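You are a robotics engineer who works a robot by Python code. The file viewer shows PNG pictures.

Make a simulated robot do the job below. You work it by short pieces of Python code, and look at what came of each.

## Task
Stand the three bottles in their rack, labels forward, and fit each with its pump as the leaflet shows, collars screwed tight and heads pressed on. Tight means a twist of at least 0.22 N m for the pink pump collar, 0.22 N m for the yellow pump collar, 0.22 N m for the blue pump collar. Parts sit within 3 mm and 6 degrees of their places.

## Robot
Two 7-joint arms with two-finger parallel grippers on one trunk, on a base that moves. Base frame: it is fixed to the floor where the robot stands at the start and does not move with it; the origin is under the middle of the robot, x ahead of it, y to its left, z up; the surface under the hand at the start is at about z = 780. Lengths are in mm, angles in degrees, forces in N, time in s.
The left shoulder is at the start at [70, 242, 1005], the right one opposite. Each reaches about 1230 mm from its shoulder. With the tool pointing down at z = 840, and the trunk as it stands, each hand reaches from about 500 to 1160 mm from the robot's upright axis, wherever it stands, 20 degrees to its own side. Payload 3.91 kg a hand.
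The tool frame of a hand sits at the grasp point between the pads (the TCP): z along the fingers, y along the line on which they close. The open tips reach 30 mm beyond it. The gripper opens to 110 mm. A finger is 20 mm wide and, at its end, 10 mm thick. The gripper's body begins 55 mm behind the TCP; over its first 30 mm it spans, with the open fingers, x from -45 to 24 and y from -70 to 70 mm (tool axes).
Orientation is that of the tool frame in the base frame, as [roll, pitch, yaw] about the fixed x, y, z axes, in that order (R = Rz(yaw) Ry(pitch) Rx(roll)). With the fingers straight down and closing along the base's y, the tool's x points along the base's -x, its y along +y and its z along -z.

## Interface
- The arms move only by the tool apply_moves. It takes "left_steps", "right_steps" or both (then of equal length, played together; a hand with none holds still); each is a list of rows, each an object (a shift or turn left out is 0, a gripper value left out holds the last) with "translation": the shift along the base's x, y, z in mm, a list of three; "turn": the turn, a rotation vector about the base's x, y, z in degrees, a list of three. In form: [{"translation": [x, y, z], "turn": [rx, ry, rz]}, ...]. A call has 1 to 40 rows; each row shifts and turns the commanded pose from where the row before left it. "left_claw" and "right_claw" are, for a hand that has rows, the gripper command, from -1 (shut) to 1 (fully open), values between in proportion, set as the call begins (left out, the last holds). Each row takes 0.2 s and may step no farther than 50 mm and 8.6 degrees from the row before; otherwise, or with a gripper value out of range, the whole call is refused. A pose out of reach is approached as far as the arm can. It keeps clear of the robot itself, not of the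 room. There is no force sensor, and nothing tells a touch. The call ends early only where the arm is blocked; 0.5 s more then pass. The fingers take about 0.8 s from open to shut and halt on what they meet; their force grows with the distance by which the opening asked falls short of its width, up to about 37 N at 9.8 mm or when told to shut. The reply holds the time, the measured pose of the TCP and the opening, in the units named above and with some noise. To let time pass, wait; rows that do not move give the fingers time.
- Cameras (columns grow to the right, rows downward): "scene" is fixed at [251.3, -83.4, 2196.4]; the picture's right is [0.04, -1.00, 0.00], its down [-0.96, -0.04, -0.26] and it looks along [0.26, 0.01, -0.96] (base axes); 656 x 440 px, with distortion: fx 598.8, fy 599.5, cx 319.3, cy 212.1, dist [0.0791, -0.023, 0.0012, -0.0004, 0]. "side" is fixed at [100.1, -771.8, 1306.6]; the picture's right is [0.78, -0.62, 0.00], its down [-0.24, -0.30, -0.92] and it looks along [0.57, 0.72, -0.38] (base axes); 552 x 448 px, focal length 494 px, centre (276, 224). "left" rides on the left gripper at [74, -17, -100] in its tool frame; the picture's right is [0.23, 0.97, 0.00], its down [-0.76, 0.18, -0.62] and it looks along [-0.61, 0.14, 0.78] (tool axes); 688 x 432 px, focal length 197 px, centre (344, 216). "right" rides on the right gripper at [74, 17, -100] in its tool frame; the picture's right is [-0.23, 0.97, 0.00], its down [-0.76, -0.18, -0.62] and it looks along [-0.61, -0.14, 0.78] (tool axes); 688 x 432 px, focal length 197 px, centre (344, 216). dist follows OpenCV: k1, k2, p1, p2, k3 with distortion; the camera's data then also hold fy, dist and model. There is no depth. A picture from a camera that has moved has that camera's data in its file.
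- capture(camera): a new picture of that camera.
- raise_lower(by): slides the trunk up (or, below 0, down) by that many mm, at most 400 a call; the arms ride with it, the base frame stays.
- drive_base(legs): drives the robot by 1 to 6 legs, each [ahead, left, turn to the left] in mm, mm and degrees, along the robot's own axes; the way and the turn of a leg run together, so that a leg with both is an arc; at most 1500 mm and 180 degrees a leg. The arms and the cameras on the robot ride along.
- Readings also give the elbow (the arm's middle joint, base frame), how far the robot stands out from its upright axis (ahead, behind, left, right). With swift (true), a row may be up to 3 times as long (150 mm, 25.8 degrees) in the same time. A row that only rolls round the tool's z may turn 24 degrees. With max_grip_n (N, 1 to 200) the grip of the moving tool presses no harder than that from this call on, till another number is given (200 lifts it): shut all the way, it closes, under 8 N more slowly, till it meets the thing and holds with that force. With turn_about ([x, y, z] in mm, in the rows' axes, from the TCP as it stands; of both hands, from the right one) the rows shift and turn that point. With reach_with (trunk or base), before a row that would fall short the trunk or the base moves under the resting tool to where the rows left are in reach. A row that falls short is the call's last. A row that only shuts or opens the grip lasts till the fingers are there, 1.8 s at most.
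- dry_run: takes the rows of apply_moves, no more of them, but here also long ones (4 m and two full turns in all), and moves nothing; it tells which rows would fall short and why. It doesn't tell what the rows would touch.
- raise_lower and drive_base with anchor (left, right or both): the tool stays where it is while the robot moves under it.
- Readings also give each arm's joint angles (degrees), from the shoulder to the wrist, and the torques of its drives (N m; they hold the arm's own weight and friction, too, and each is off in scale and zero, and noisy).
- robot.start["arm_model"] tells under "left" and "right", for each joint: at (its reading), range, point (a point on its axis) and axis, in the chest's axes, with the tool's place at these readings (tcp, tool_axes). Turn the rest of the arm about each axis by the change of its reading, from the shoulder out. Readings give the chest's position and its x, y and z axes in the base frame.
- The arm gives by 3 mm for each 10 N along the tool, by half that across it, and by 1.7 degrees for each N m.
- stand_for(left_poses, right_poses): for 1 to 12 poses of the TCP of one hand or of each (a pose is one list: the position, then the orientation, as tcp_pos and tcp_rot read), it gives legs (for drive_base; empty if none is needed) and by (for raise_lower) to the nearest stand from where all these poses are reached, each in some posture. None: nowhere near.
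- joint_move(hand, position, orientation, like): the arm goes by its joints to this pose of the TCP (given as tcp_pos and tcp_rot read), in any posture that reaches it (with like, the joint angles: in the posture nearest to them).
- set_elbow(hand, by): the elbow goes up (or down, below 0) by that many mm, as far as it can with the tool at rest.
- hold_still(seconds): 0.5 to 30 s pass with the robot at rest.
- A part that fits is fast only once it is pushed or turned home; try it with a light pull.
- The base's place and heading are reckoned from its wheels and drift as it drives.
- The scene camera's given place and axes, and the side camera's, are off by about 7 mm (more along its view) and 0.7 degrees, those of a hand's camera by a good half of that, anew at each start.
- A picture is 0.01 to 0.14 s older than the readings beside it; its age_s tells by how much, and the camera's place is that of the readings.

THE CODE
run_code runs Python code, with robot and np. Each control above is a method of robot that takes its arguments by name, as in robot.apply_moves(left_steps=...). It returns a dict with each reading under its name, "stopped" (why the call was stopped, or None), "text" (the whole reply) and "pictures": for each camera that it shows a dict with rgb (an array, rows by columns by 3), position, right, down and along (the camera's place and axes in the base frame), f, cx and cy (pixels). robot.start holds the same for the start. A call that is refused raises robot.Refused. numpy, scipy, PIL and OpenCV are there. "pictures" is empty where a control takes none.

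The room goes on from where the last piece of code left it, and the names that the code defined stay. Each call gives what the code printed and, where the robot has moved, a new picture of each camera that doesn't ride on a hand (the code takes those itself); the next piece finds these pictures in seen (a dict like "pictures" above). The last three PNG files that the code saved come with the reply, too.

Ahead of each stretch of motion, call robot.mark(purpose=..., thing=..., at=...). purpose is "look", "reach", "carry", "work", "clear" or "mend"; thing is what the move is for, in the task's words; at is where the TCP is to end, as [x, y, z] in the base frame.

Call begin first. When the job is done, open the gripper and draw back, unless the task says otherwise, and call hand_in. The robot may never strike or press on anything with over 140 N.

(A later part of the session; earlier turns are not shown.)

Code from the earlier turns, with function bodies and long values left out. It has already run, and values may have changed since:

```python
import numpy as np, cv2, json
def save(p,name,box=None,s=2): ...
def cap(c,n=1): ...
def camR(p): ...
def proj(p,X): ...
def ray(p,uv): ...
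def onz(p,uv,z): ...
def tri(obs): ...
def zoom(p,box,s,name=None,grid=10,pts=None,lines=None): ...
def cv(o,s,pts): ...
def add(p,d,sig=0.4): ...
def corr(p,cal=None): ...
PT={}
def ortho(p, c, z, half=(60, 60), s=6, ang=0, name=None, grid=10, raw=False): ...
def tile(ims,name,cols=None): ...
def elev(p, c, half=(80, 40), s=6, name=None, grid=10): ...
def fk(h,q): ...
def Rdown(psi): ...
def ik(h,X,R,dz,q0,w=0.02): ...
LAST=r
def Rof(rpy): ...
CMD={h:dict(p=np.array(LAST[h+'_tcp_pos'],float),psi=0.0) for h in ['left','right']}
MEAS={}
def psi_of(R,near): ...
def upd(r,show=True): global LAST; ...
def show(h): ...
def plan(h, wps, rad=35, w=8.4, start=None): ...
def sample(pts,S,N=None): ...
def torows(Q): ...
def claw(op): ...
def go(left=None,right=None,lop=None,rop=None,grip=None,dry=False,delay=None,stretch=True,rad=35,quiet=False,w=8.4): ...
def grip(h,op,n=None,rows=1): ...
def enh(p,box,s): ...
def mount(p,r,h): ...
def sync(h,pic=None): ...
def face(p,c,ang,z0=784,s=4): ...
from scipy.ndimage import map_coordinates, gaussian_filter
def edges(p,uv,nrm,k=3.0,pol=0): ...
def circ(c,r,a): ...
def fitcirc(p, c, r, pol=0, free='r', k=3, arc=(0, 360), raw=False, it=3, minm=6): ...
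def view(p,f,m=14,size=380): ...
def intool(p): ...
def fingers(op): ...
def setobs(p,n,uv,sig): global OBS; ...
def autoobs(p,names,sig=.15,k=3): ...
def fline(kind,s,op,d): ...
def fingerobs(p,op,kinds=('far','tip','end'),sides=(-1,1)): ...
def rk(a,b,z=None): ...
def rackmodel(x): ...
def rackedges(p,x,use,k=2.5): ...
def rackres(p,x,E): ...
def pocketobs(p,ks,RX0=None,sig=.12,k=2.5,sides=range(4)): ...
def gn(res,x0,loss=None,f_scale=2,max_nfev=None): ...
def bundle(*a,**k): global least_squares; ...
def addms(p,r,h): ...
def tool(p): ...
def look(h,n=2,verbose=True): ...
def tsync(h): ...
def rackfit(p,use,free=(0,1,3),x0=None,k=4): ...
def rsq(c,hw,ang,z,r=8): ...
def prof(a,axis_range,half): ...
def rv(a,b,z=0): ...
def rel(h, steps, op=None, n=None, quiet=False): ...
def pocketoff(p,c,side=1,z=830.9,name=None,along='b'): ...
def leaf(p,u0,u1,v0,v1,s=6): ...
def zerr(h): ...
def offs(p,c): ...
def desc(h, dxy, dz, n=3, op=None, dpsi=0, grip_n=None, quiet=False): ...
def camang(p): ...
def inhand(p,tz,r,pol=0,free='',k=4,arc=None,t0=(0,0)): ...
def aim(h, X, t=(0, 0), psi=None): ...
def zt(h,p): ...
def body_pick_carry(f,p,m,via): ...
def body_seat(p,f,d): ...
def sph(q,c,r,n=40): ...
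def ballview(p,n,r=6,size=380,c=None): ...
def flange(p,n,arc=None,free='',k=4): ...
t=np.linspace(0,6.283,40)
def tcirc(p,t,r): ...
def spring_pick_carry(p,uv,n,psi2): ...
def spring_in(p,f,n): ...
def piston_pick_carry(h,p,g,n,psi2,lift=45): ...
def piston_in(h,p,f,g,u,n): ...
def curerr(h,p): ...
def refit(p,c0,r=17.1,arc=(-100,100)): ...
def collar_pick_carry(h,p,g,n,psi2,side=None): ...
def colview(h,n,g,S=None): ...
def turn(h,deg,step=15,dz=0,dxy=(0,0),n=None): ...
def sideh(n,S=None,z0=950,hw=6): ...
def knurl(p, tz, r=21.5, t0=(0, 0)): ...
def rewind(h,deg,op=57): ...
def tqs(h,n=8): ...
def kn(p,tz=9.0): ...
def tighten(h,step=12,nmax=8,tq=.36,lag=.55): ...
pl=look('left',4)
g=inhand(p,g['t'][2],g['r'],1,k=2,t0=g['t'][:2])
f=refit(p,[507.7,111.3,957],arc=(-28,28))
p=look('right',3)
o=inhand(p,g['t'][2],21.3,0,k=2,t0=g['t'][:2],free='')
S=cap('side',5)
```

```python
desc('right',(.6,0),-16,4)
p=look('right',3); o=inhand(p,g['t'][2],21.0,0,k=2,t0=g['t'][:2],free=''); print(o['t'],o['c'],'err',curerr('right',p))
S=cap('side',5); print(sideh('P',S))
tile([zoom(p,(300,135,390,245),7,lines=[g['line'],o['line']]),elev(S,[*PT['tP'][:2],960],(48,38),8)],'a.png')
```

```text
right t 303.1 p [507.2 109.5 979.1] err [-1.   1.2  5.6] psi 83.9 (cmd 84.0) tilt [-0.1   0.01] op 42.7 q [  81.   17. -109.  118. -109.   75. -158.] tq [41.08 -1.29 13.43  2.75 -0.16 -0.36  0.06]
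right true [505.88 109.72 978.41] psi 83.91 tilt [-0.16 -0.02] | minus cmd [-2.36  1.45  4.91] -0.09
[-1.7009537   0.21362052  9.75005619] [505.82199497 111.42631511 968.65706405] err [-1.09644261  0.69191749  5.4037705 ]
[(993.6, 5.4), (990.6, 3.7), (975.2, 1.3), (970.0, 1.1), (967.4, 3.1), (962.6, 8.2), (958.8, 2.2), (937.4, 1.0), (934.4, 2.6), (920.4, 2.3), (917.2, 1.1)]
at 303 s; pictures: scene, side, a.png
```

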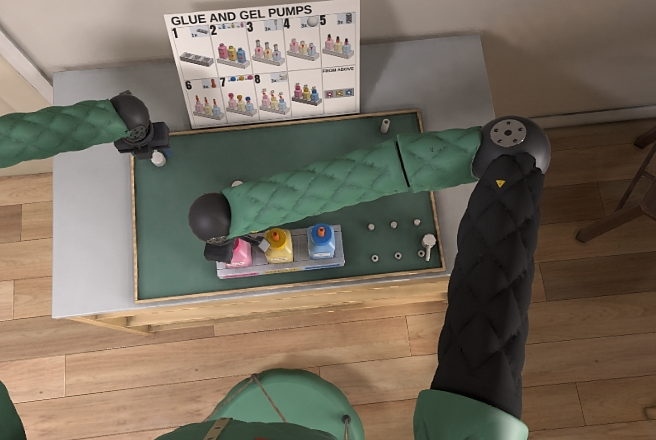

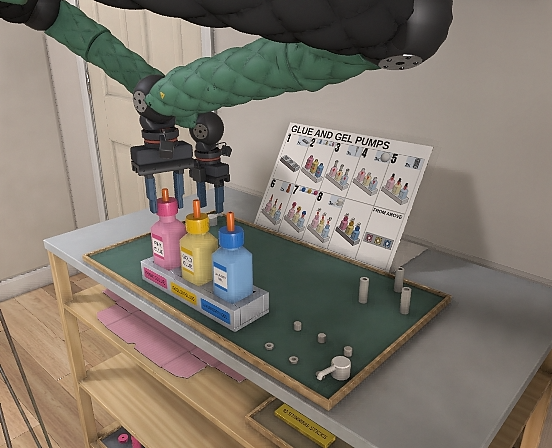

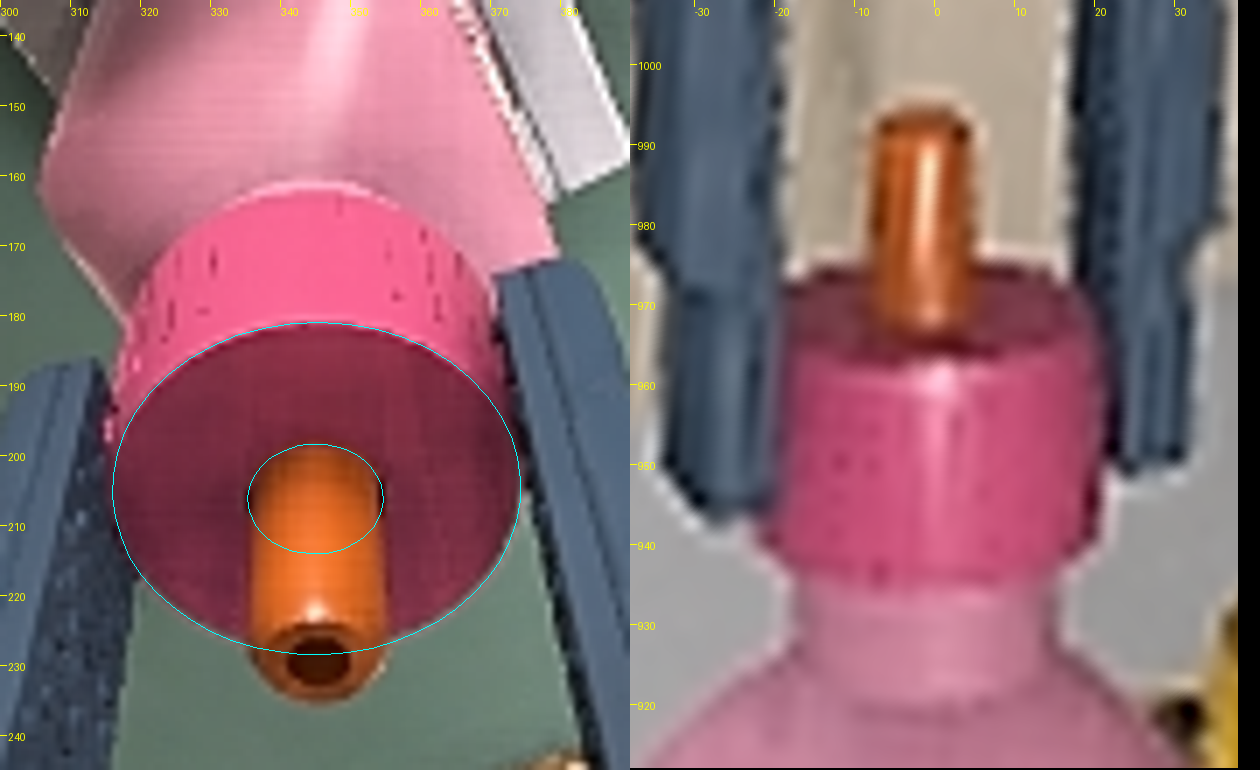

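```python
def turn2(h,deg,tt,step=15,dz=0,n=None):
    k=int(np.ceil(abs(deg)/step-1e-6)); ps=CMD[h]['psi']+np.linspace(0,deg,k+1); P=np.array([-(Rdown(a)@[tt[0],tt[1],0]) for a in ps]); D=np.diff(P,axis=0)
    return rel(h,[(d[0],d[1],dz/k,deg/k) for d in D],n=n)
tt0=(-1.3,.2); CP=CMD['right']['p']+Rdown(CMD['right']['psi'])@[*tt0,0]; print(CP)
robot.mark(purpose="work",thing="pink collar",at=[*PT['tP'][:2],970])
K0=knurl(p,8,t0=tt0)
turn2('right',-338,tt0,15,dz=-2.0)
p=look('right',3); K1=knurl(p,8,t0=tt0); o=inhand(p,g['t'][2],21.0,0,k=2,t0=g['t'][:2],free=''); print(o['t'],o['c'],'err',curerr('right',p))
S=cap('side',5); print(sideh('P',S))
tile([zoom(p,(300,135,390,245),6,lines=[o['line']]),elev(S,[*PT['tP'][:2],960],(48,38),6),K0,K1],'a.png',cols=2)
```

```text
[508.17402935 109.5795761  973.5       ]
right t 308.1 p [507.  108.4 975.4] err [-1.7  0.   3.9] psi -254.2 (cmd -254.0) tilt [ 0.12 -0.07] op 42.6 q [  48.   19.  -77.  118. -128.  105.  164.] tq [32.77 -1.76 10.73  7.22  0.43 -0.32  0.03]
right true [506.5  110.77 976.07] psi -254.00 tilt [ 0.17 -0.02] | minus cmd [-2.23  2.38  4.57] -0.0
[-1.78225301 -0.01483462  9.75028513] [506.0503858  112.48248808 966.31447089] err [-1.37512122  0.54898434  4.38330786]
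[(988.8, 0.8), (986.2, 0.9), (963.8, 2.2), (961.4, 1.0), (959.2, 8.9), (956.2, 3.9), (930.8, 2.4), (920.2, 1.6), (917.0, 0.9)]
at 308 s; pictures: scene, side, a.png
```

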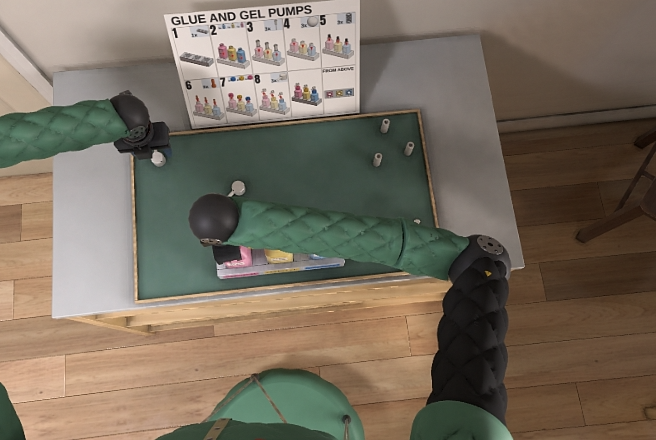

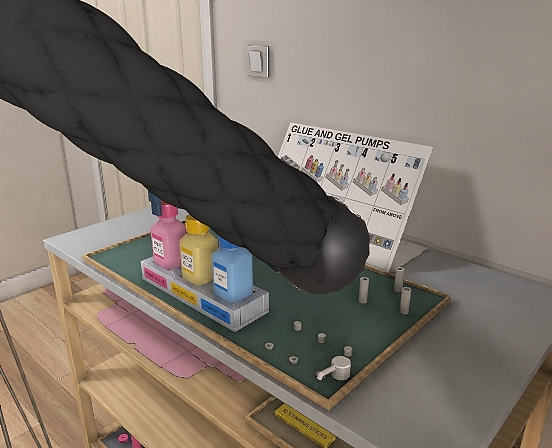

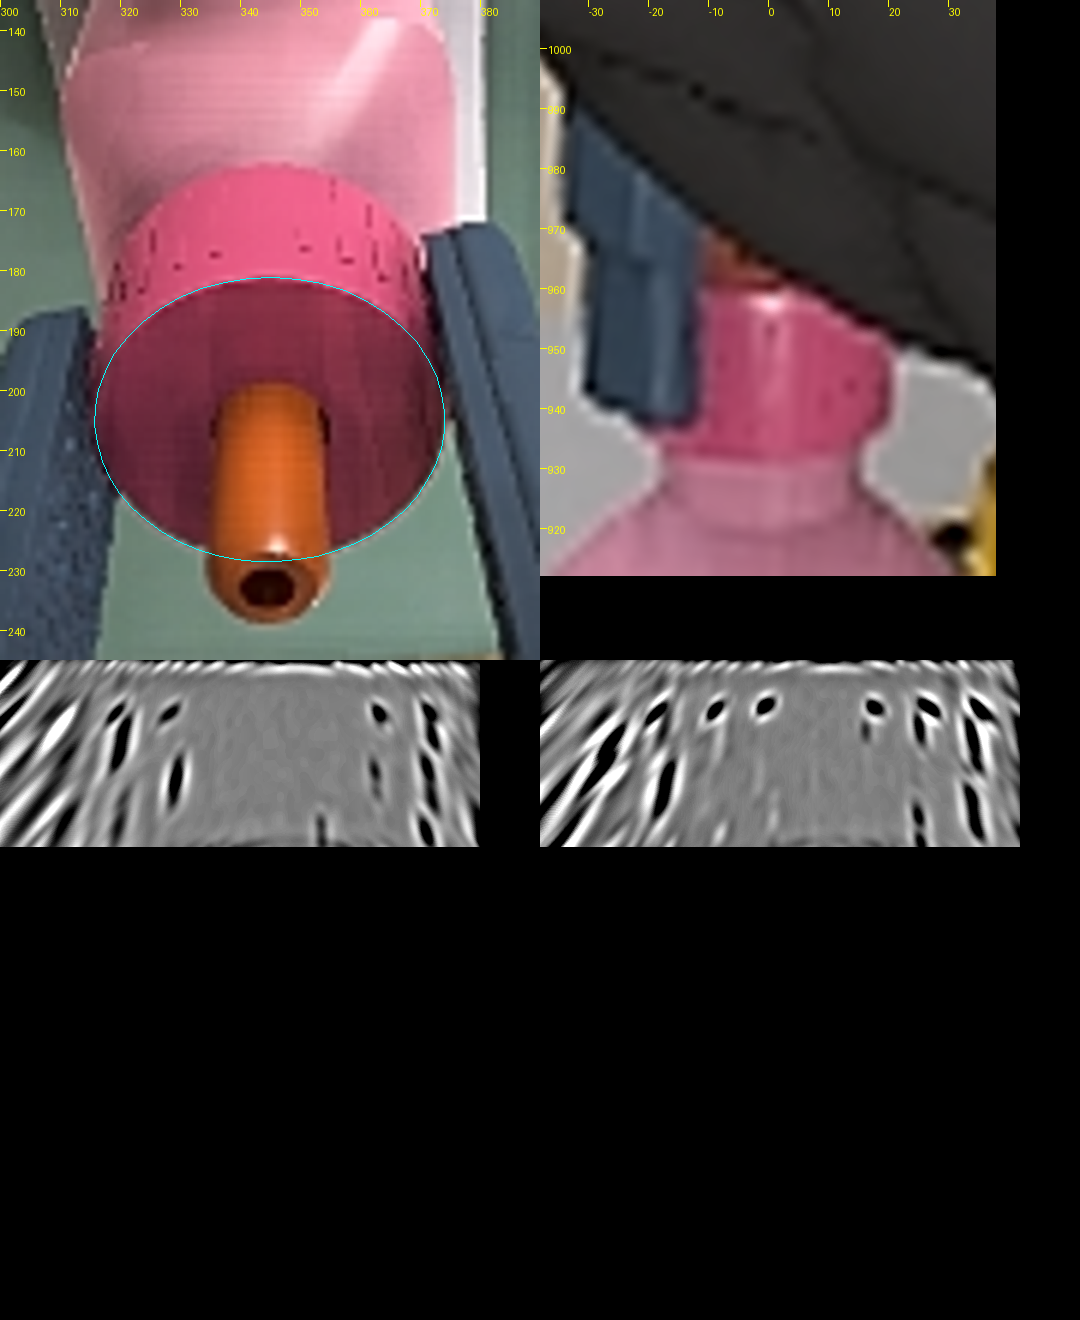

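```python
print([ (k,LAST[k]) for k in LAST if 'elbow' in k])
grip('right',57)
d=(CP-CMD['right']['p'])[:2]+[.4,0]
rel('right',[(d[0]/2,d[1]/2,0,15)]*2+[(0,0,0,310/13)]*13)
p=look('right',3); o=inhand(p,7.5,21.0,0,k=3,free=''); print('collar',o['t'],o['c'],o['rms'])
grip('right',0,15)
turn('right',-340,15,dz=-2.6)
p=look('right',2); S=cap('side',4); print(sideh('P',S)); print([ (k,LAST[k]) for k in LAST if 'elbow' in k])
o=inhand(p,7.5,21.0,0,k=3,free=''); print('collar',o['t'],o['c'],o['rms'])
tile([zoom(p,(300,135,390,245),6,lines=[o['line']]),elev(S,[*PT['tP'][:2],960],(48,38),6)],'a.png',cols=2)
```

```text
[('left_elbow', [447.1, 629.2, 1344.1]), ('right_elbow', [465.8, -381.3, 1062.4])]
right t 308.6 p [507.3 109.2 972.9] err [-1.4  0.8  1.4] psi -254.1 (cmd -254.0) tilt [ 0.12 -0.07] op 56.7 q [  48.   19.  -77.  118. -128.  105.  164.] tq [35.84 -1.57 14.61  8.65  0.12  0.17  0.09]
right t 312.1 p [507.  111.2 973.8] err [-1.6  1.6  2.3] psi 86.3 (cmd 86.0) tilt [-0.09  0.21] op 56.7 q [  90.   13. -119.  118. -105.   65. -157.] tq [45.25  0.67 14.33  2.24  0.17  0.09  0.23]
right true [507.28 113.91 972.54] psi 86.30 tilt [-0.1   0.22] | minus cmd [-1.3   4.33  1.04] 0.3
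collar [2.85718813 0.53733647 7.49050441] [506.54447487 111.12134667 965.04063564] 0.24227603550308746
right t 313.5 p [506.5 111.  974. ] err [-2.1  1.4  2.5] psi 85.9 (cmd 86.0) tilt [-0.09  0.11] op 42.8 q [  90.   13. -119.  118. -105.   65. -157.] tq [44.49  1.01 14.53  1.48 -0.09  0.3   0.05]
right t 318.4 p [507.2 110.  971.3] err [-1.4  0.4  2.4] psi -253.9 (cmd -254.0) tilt [ 0.15 -0.16] op 42.5 q [  50.   19.  -79.  118. -126.  104.  164.] tq [37.13 -1.71 13.66  8.73 -0.15  0.11  0.06]
right true [506.29 112.19 970.13] psi -253.77 tilt [-0.   -0.28] | minus cmd [-2.28  2.61  1.23] 0.23
[(983.2, 0.9), (981.0, 2.1), (979.4, 1.9), (975.4, 1.0), (970.0, 1.1), (967.6, 0.9), (960.8, 1.9), (955.2, 6.6), (952.0, 3.1), (927.4, 1.4), (919.6, 1.6), (917.0, 0.9)]
[('left_elbow', [445.2, 627.9, 1341.8]), ('right_elbow', [470.1, -381.8, 1070.3])]
collar [2.86767038 0.04022129 7.5134146 ] [507.0545331  109.39155913 962.63118159] 0.14751385025266855
at 318 s; pictures: scene, side, a.png
```

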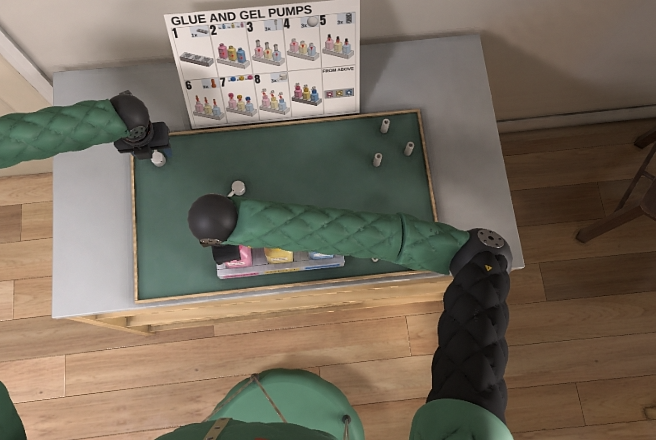

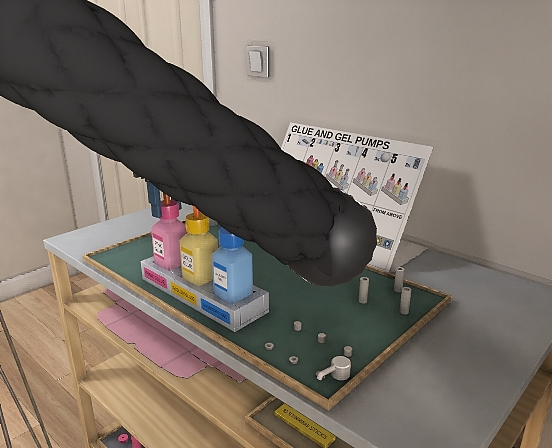

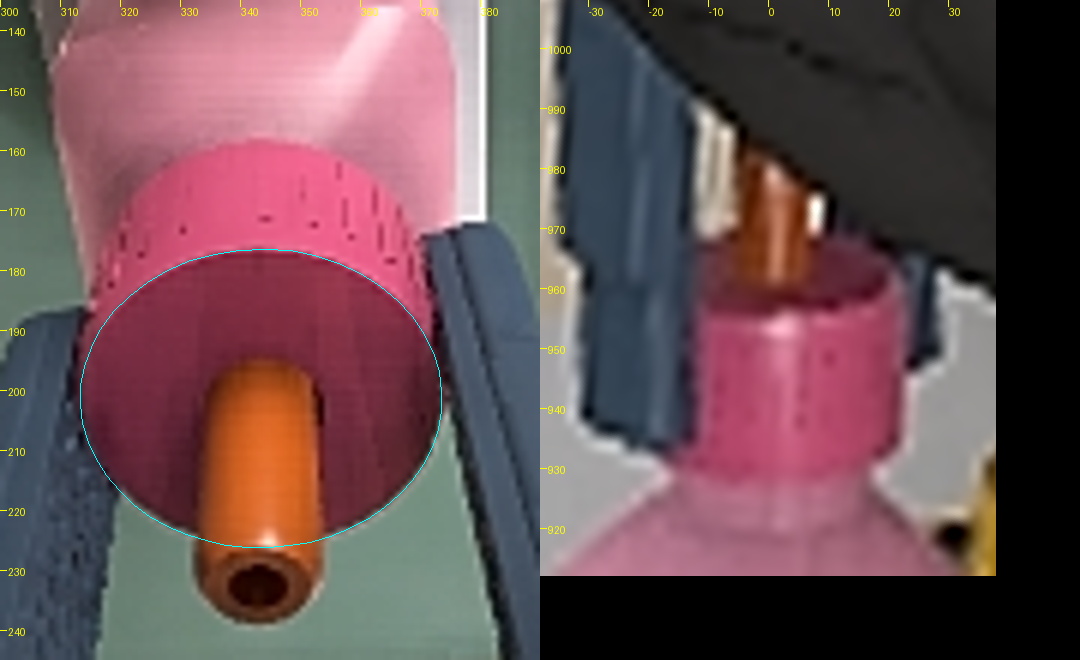

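```python
grip('right',57)
rel('right',[(-.1,-1.0,0,15)]*2+[(0,0,0,310/13)]*13)
p=look('right',3); o=inhand(p,7.5,21.0,0,k=3,free=''); print('collar',o['t'],o['c'],o['rms'])
grip('right',0,15)
p=look('right',2); o=inhand(p,7.5,21.0,0,k=3,free=''); print('collar',o['t'],o['c'],o['rms']); K0=knurl(p,5.5,t0=o['t'][:2])
turn2('right',-340,o['t'][:2],15,dz=-2.6)
p=look('right',2); S=cap('side',4); print(sideh('P',S)); print([ (k,LAST[k]) for k in LAST if 'elbow' in k])
o=inhand(p,7.5,21.0,0,k=3,free=''); print('collar',o['t'],o['c'],o['rms']); K1=knurl(p,5.5,t0=o['t'][:2])
tile([zoom(p,(300,135,390,245),6,lines=[o['line']]),elev(S,[*PT['tP'][:2],960],(48,38),6),K0,K1],'a.png',cols=2)
```

```text
right t 319.0 p [508.2 109.8 971. ] err [-0.4  0.2  2.1] psi -253.9 (cmd -254.0) tilt [ 0.06 -0.19] op 56.2 q [  50.   19.  -79.  118. -126.  104.  164.] tq [37.16 -1.07 13.27  9.54 -0.01  0.03  0.01]
right t 322.5 p [506.6 108.2 971.5] err [-1.8  0.6  2.6] psi 86.2 (cmd 86.0) tilt [-0.  0.] op 56.2 q [  90.   13. -119.  118. -105.   65. -157.] tq [45.13 -0.3  16.09  1.9   0.14  0.11 -0.17]
right true [508.15 109.18 970.71] psi 86.17 tilt [0.02 0.  ] | minus cmd [-0.23  1.6   1.81] 0.17
collar [-0.35731454  0.08511595  7.49998133] [508.08746625 109.54320831 963.20915861] 0.17355076814280287
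right t 323.7 p [507.  108.2 971.5] err [-1.4  0.6  2.6] psi 86.1 (cmd 86.0) tilt [-0.31 -0.18] op 43.4 q [  90.   13. -119.  118. -105.   65. -158.] tq [44.23  0.76 15.44  1.3  -0.01  0.1   0.01]
right true [507.52 108.83 970.41] psi 86.27 tilt [-0.21 -0.17] | minus cmd [-0.85  1.25  1.51] 0.27
collar [-0.59869691  0.14307562  7.49862039] [507.39142583 109.41087651 962.90991585] 0.18386203268603696
right t 328.7 p [507.3 108.1 968.2] err [-1.3  0.4  1.9] psi -253.9 (cmd -254.0) tilt [-0.16 -0.15] op 43.4 q [  50.   19.  -79.  118. -126.  103.  164.] tq [37.79 -2.02 13.33  7.94  0.09  0.13  0.05]
right true [506.14 109.75 968.53] psi -253.87 tilt [-0.17 -0.13] | minus cmd [-2.43  2.1   2.23] 0.13
[(981.4, 1.0), (978.4, 2.6), (974.6, 1.1), (972.0, 1.0), (959.6, 0.9), (957.0, 1.0), (953.2, 6.4), (950.0, 3.0), (925.0, 0.9)]
[('left_elbow', [446.6, 627.8, 1342.6]), ('right_elbow', [474.8, -386.2, 1070.5])]
collar [-0.55251743  0.10778217  7.49957421] [505.86575202 110.23807458 961.03450238] 0.14488160441309705
at 329 s; pictures: scene, side, a.png
```

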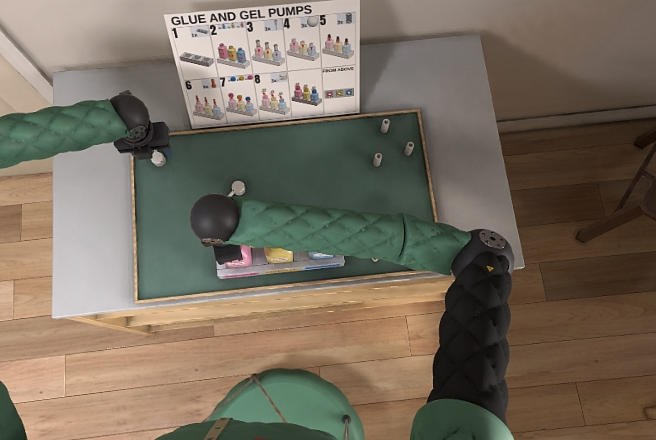

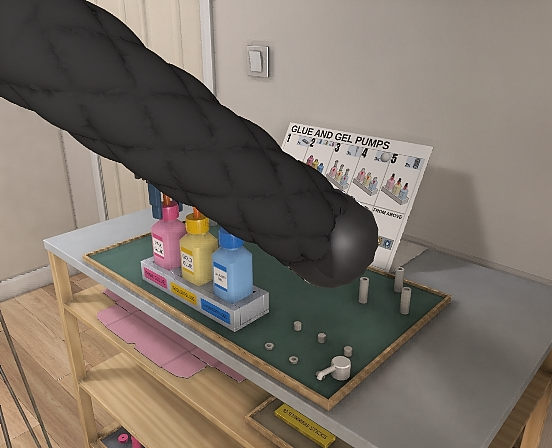

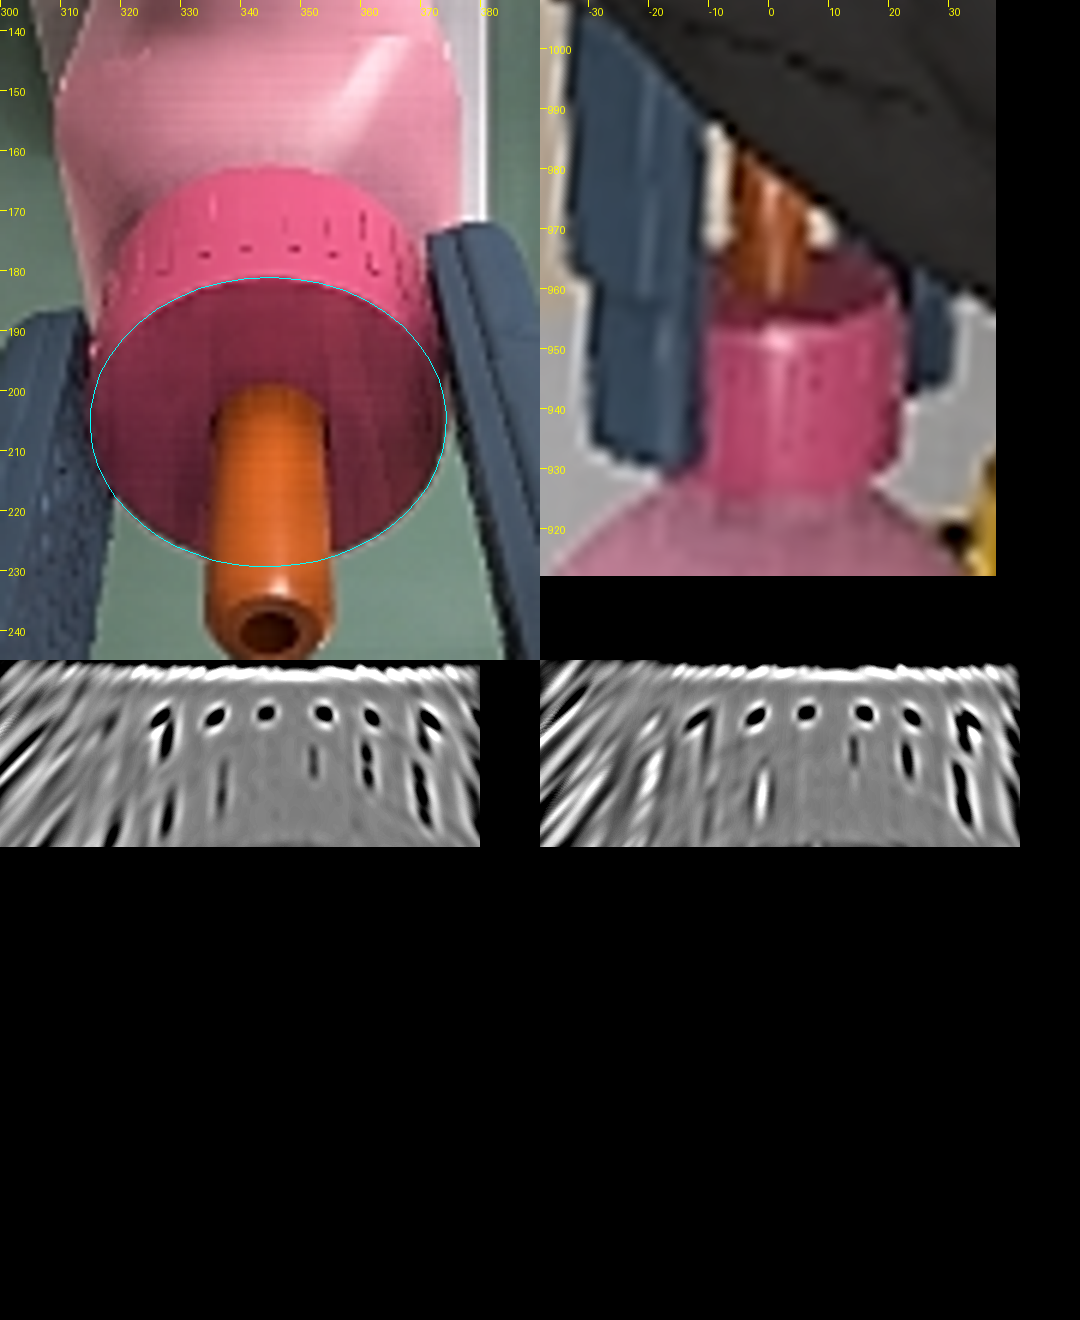

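```python
rewind('right',312)
grip('right',0,24)
p=look('right',2); o=inhand(p,7.5,21.0,0,k=3,free=''); print('collar',o['t'],o['c'],o['rms']); tt=o['t'][:2]; Ks=[knurl(p,5.5,t0=tt)]
out=[]
for a in [48,14,12,10,10,10]:
    turn2('right',-a,tt,12 if a>20 else a)
    p=look('right',2,False); Ks.append(knurl(p,5.5,t0=tt)); l=(MEAS['right']['psi']+p['psi'])/2-CMD['right']['psi']; tq=MEAS['right']['tq'][6]-.04; out.append((a,round(float(tq),2),round(float(l),2)))
    if abs(tq)>.36 or l>.62: break
print(out)
tile(Ks,'a.png',cols=2)
```

```text
right t 329.5 p [508.4 107.6 969.7] err [-0.2 -0.1  3.4] psi -253.9 (cmd -254.0) tilt [-0.26 -0.18] op 57.4 q [  50.   19.  -79.  118. -126.  104.  164.] tq [36.93 -1.54 13.8   8.27  0.07  0.18  0.1 ]
right t 332.9 p [508.9 109.  968.9] err [0.3 1.3 2.6] psi 58.4 (cmd 58.0) tilt [0.05 0.09] op 57.4 q [  89.   14. -117.  118. -106.   66. -130.] tq [44.13 -0.03 15.42  1.46 -0.08  0.13  0.22]
right t 334.1 p [508.4 109.2 968.6] err [-0.2  1.5  2.3] psi 58.4 (cmd 58.0) tilt [-0.17  0.1 ] op 42.5 q [  89.   14. -117.  118. -105.   67. -130.] tq [44.47  1.   15.2   1.81  0.02  0.21  0.15]
right true [508.55 110.54 969.24] psi 58.38 tilt [-0.13  0.06] | minus cmd [-0.02  2.89  2.94] 0.38
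collar [1.09218189 0.21642099 7.50082732] [507.77709909 109.73259671 961.73757073] 0.2883733785916518
right t 335.5 p [509.1 107.1 970.1] err [0.2 0.3 3.8] psi 10.3 (cmd 10.0) tilt [-0.21  0.06] op 42.5 q [  84.   16. -113.  118. -108.   71.  -84.] tq [43.87  0.38 16.52  3.94  0.09  0.22  0.09]
right t 336.1 p [508.9 106.7 969.5] err [0.  0.2 3.2] psi -3.7 (cmd -4.0) tilt [-0.18  0.31] op 42.5 q [  83.   16. -112.  118. -109.   72.  -70.] tq [44.38 -0.19 14.28  3.33  0.39  0.41  0.13]
right t 336.9 p [509.  107.2 969.6] err [0.2 0.9 3.3] psi -15.3 (cmd -16.0) tilt [-0.1   0.03] op 42.5 q [  82.   17. -110.  118. -109.   74.  -59.] tq [45.54  1.58 16.13  2.5   0.28  0.42  0.33]
[(48, 0.05, 0.25), (14, 0.09, 0.31), (12, 0.29, 0.62)]
at 337 s; pictures: scene, side, a.png
```

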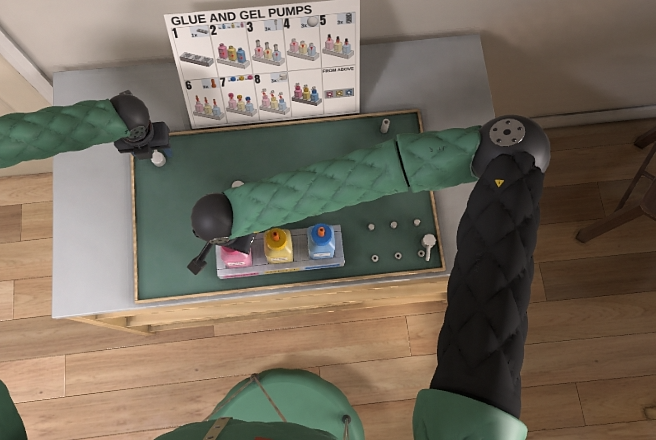

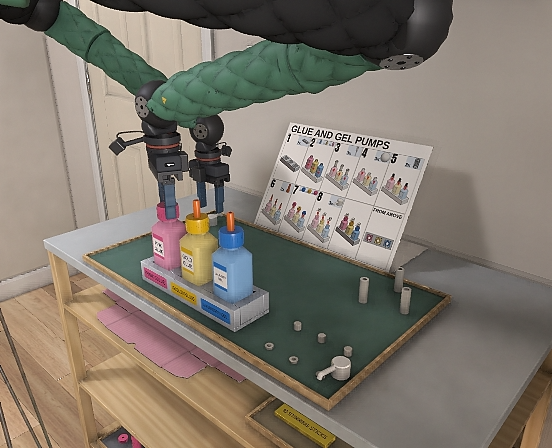

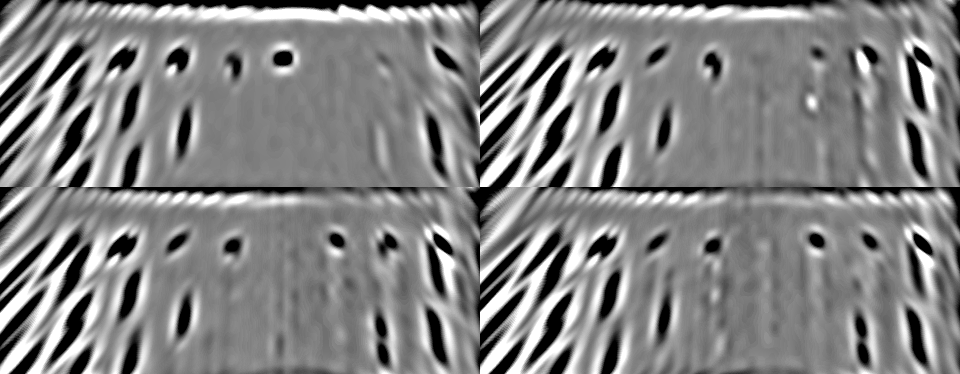

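```python
turn2('right',-11,tt,11)
p=look('right',3); Ks.append(knurl(p,5.5,t0=tt))
C=cap('scene',8); S=cap('side',8)
tile([Ks[-2],Ks[-1],ortho(C,(565,-335),811,(65,55),6),ortho(S,(565,-335),811,(65,55),6)],'a.png',cols=2)
```

```text
right t 337.4 p [509.  106.5 969.6] err [0.3 0.3 3.3] psi -26.0 (cmd -27.0) tilt [-0.14  0.4 ] op 42.5 q [  80.   17. -109.  118. -110.   75.  -49.] tq [43.39  1.71 14.55  2.65  0.29  0.59  0.47]
right true [508.67 108.13 968.75] psi -25.92 tilt [-0.12  0.28] | minus cmd [-0.02  1.98  2.45] 1.08
at 337 s; pictures: scene, side, a.png
```

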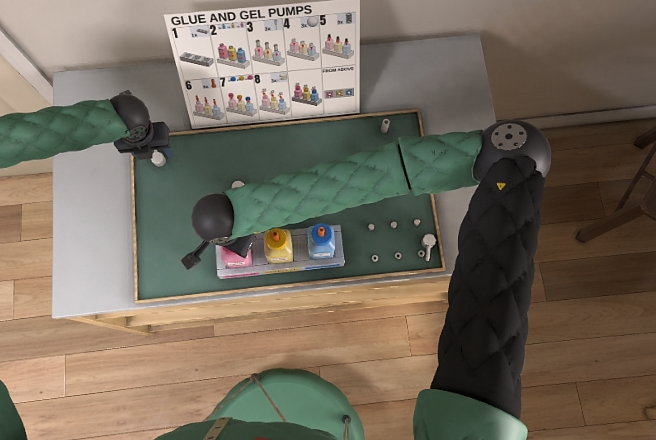

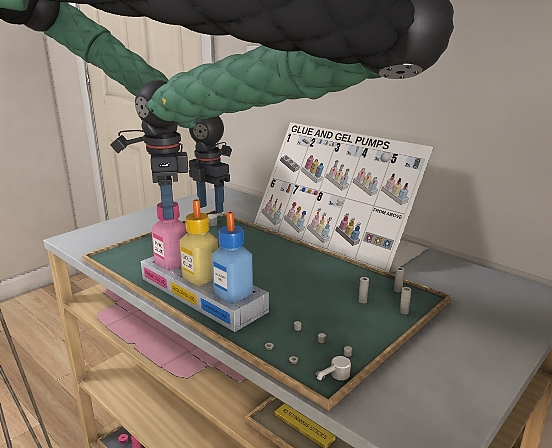

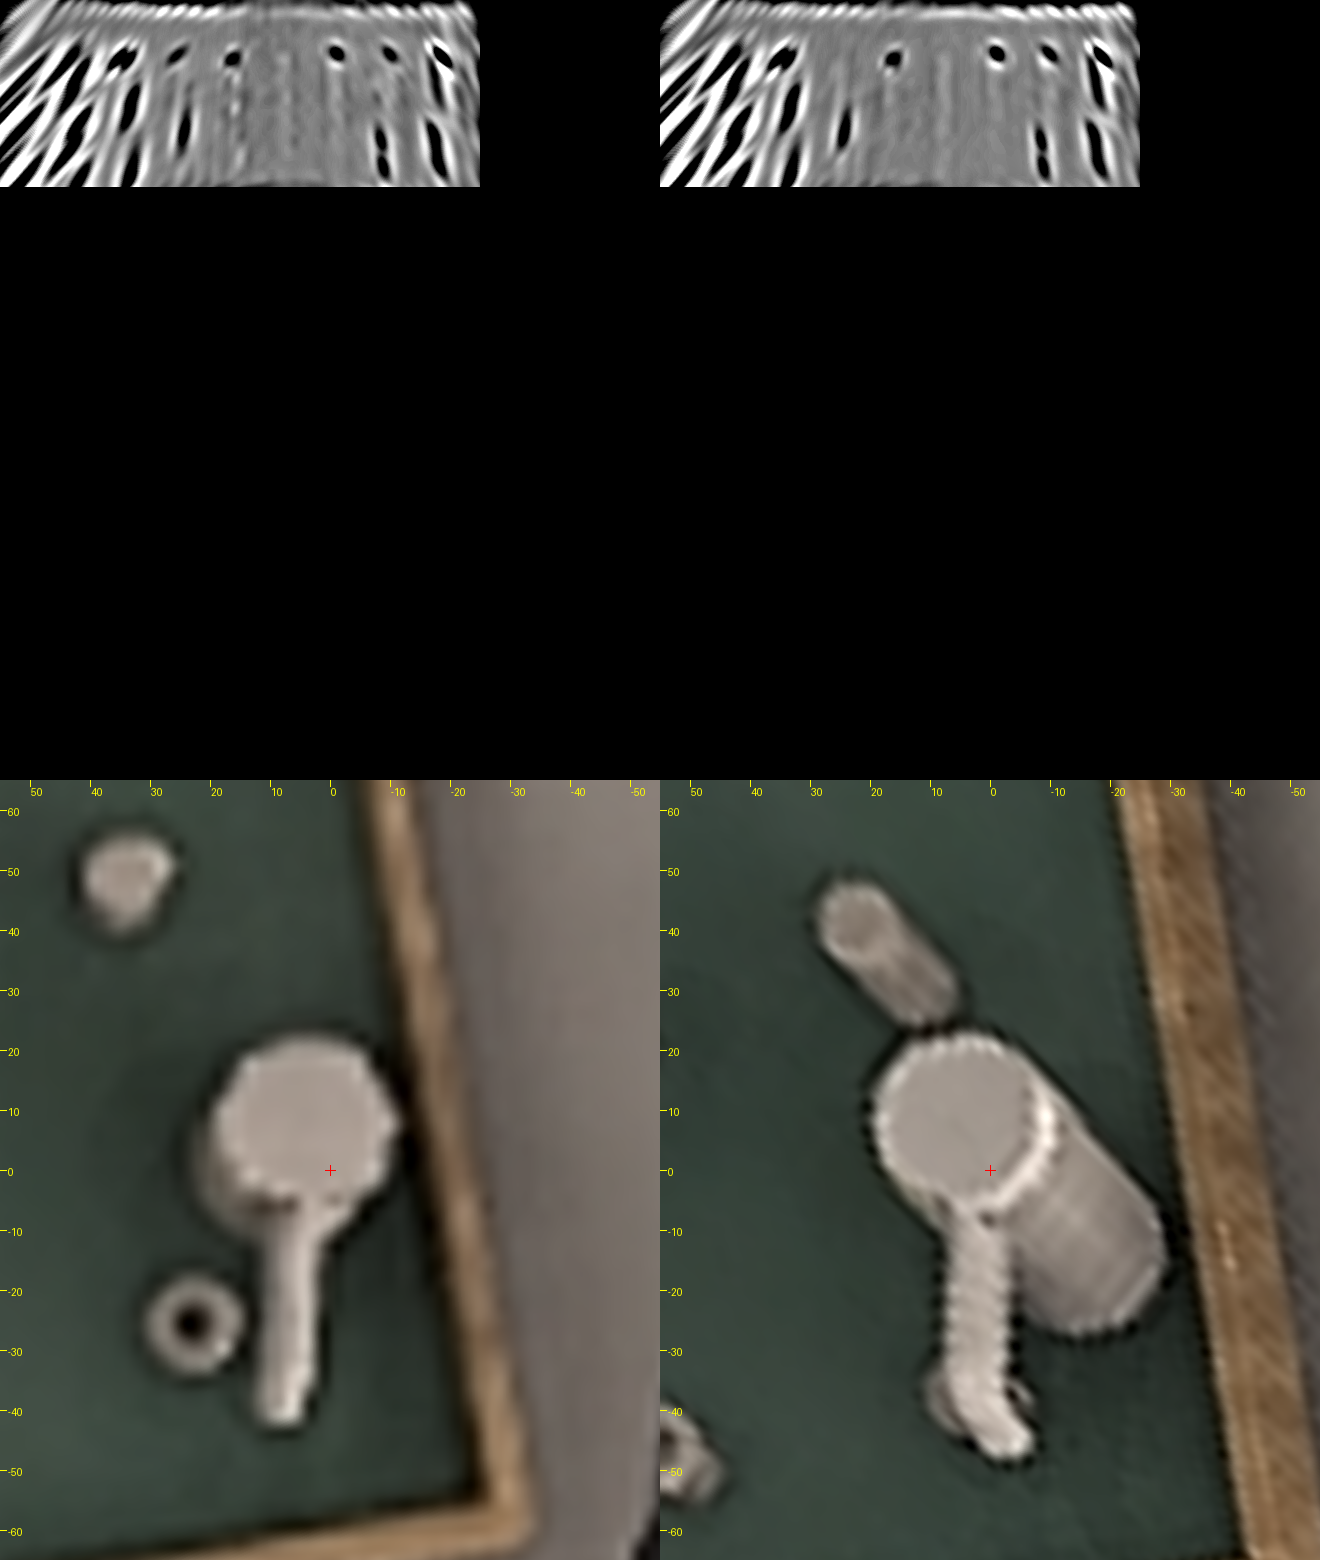

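```python
def nozzle(p,c,ang,zn=806,r0=20,r1=36,s=8):
    # direction of the nozzle from its two edges in a plan view
    for it in range(2):
        im=np.array(ortho(p,c,zn,(55,14),s,ang,grid=0)).astype(float); g=gaussian_filter(im.min(2),(4,1.2)); d=np.gradient(g,axis=1)
        A=55-(np.arange(im.shape[0])+.5)/s; B=14-(np.arange(im.shape[1])+.5)/s; rows=np.where((A>r0)&(A<r1))[0]; E=[]
        for i in rows:
            l=np.where((B>0.5)&(B<8))[0]; r=np.where((B<-0.5)&(B>-8))[0]
            E.append((A[i],B[l[np.argmax(d[i,l])]],B[r[np.argmin(d[i,r])]]))
        E=np.array(E); m=(E[:,1]+E[:,2])/2; k=np.polyfit(E[:,0],m,1); res=dict(slope=ang+np.degrees(np.arctan(k[0])),radial=ang+np.degrees(np.arctan2(m.mean(),E[:,0].mean())),w=(E[:,1]-E[:,2]).mean(),sd=(m-np.polyval(k,E[:,0])).std())
        ang=res['radial']
    return res
h=fitcirc(pl,(734.7,328.7,811),15,0,free='r',k=2); print(h['c'],h['r'],h['rms'])
for zn in (803,806,809): print(zn,nozzle(pl,h['c'],20,zn))
hc=fitcirc(C,(573,-330.7,811),15,0,free='r',k=1.5); print(hc['c'],hc['r']); hs=fitcirc(S,(573,-330.7,811),15,0,free='r',k=1.5); print(hs['c'],hs['r'])
print(nozzle(C,hc['c'],176))
tile([zoom(pl,(300,105,390,205),8,lines=[h['line']]),zoom(S,(305,345,365,390),14)],'a.png')
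```

```text
[735.11287553 328.64646371 811.        ] 15.29333000594577 0.07587309086827976
803 {'slope': np.float64(21.064782052687217), 'radial': np.float64(20.299744995830988), 'w': np.float64(8.8984375), 'sd': np.float64(0.0783903980527955)}
806 {'slope': np.float64(20.540143477087828), 'radial': np.float64(20.47558860150427), 'w': np.float64(8.7490234375), 'sd': np.float64(0.10097831211477376)}
809 {'slope': np.float64(20.17575140213226), 'radial': np.float64(20.694383449498524), 'w': np.float64(8.5615234375), 'sd': np.float64(0.10729552474522489)}
[ 572.02657768 -331.05803656  811.        ] 14.794164709208719
[ 572.5694508  -330.87089049  811.        ] 15.117800630209096
{'slope': np.float64(177.4682614490787), 'radial': np.float64(176.19483512660722), 'w': np.float64(8.724609375), 'sd': np.float64(0.12907737204912106)}
at 337 s; pictures: a.png
```

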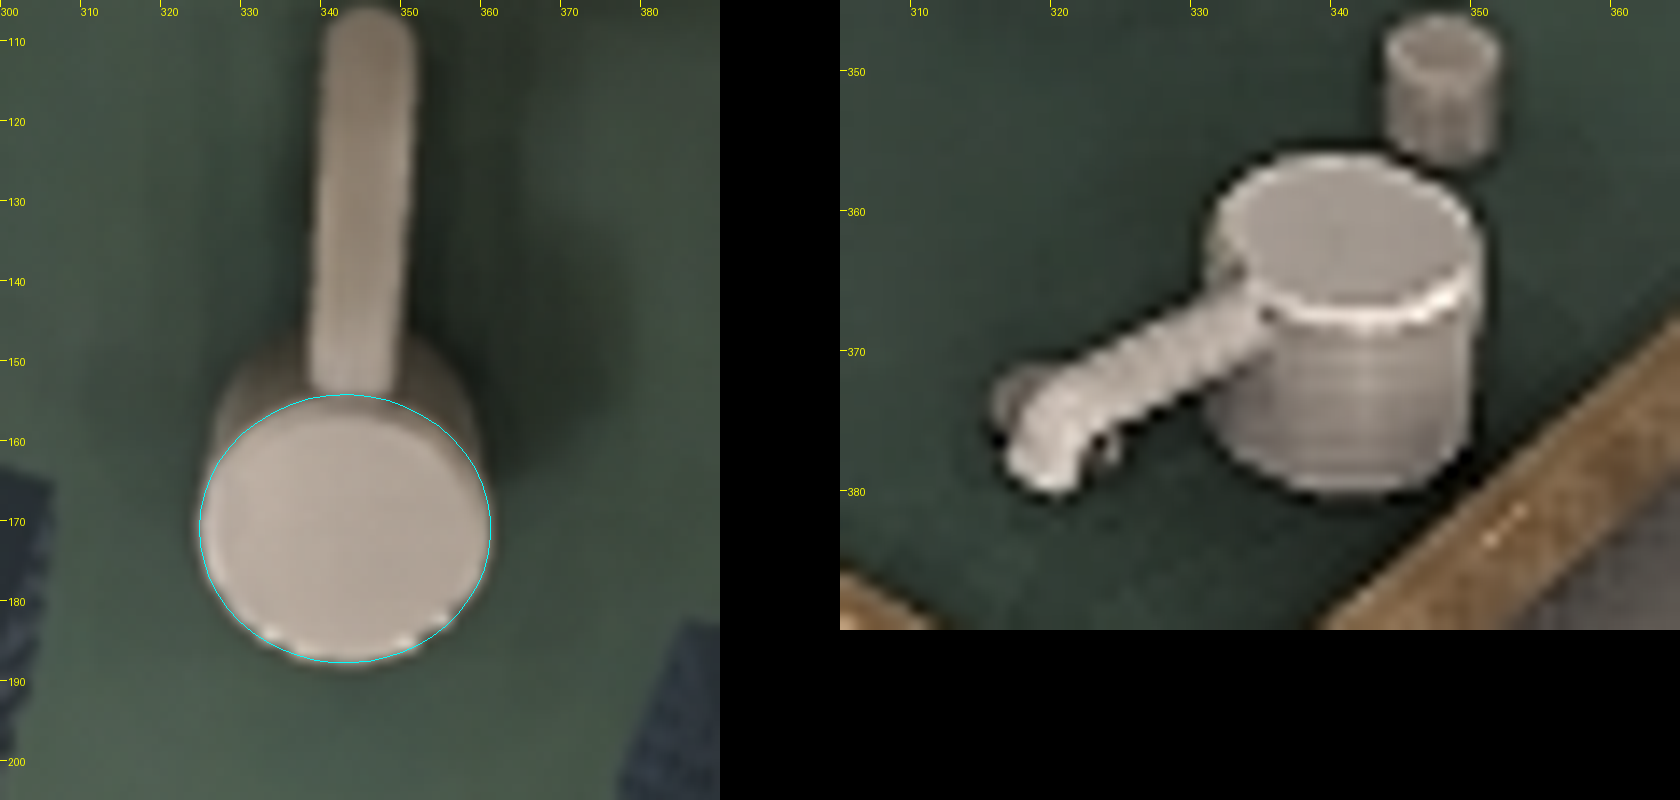

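```python
PT['hA']=np.array([735.1,328.6,811]); PT['hC']=np.array([572.3,-331.0,811])
c=CMD['right']['p'].copy(); ps=CMD['right']['psi']
robot.mark(purpose="clear",thing="pink collar",at=[c[0],c[1],1050])
grip('right',54)
x,y=aim('right',PT['hC'],(0,0),-4)
cl=CMD['left']['p'].copy(); o=offs(pl,PT['hA']); zl=cl[2]+(823.5-861.4)
robot.mark(purpose="reach",thing="pump heads",at=[*PT['hA'][:2],823.5])
go(right=[(c[0],c[1],1052,ps,35,15),(x-12,y+75,1046,-10,48,55),(x,y,930,-4,42,25),(x,y,860,-4,22)],
   left=[(cl[0]+o[0],cl[1]+o[1],851,-159.5,8,4),(cl[0]+o[0],cl[1]+o[1],zl,-159.5,9)],delay={'left':13},lop=48)
pl2=look('left',3); tz=zt('left',pl2); h=inhand(pl2,tz-811,15.2,0,k=2,free='r'); print('head in tool',h['t'],h['r'],h['rms']); print(nozzle(pl2,h['c'],20.5))
pr=look('right',4); hc=fitcirc(pr,PT['hC'],15.2,0,free='r',k=3); print(hc['c'],hc['r'],hc['rms'],offs(pr,hc['c'])); print(nozzle(pr,hc['c'],176))
tile([zoom(pl2,(295,110,395,230),7,lines=[h['line']]),zoom(pr,(280,100,420,220),7,lines=[hc['line']])],'a.png')
```

```text
right t 338.4 p [508.5 106.5 969.7] err [-0.2  0.3  3.4] psi -26.6 (cmd -27.0) tilt [-0.09 -0.18] op 54.5 q [  80.   17. -109.  118. -109.   75.  -48.] tq [43.58 -0.34 15.37  4.    0.11  0.21  0.09]
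left t 343.2 p [735.5 328.3 823.2] err [ 1.1  0.1 -1.9] psi -159.3 (cmd -159.5) tilt [-0.15 -0.16] op 47.6 q [  80.   48. -119.   94.   79.  -54. -108.] tq [41.25  3.55 11.74  3.38 -0.32  0.43 -0.07]
right t 343.2 p [ 573.1 -331.1  862.2] err [-1.2  2.5  2.2] psi -4.1 (cmd -4.0) tilt [-0.09  0.21] op 54.5 q [  80.   60. -120.  117. -116.   58. -111.] tq [32.97  6.31 13.12  4.48 -0.12  0.14  0.13]
left true [735.81 329.18 824.42] psi -159.22 tilt [-0.14 -0.09] | minus cmd [ 1.39  1.03 -0.68] 0.28
head in tool [-0.22277557  0.5138266  12.81114669] 15.1433308865398 0.13883647943087984
{'slope': np.float64(20.91864427279165), 'radial': np.float64(20.682845453263145), 'w': np.float64(8.70703125), 'sd': np.float64(0.07211950302893012)}
right true [ 573.26 -330.96  861.31] psi -4.04 tilt [-0.08  0.24] | minus cmd [-1.04  2.64  1.31] -0.04
[ 571.37988352 -330.25355277  811.        ] 14.847121595770558 0.11828257970034334 [ -1.88294737   0.70638045 -50.31008557]
{'slope': np.float64(176.49599671216058), 'radial': np.float64(176.16486070902755), 'w': np.float64(8.208984375), 'sd': np.float64(0.047923820697766545)}
at 343 s; pictures: scene, side, a.png
```

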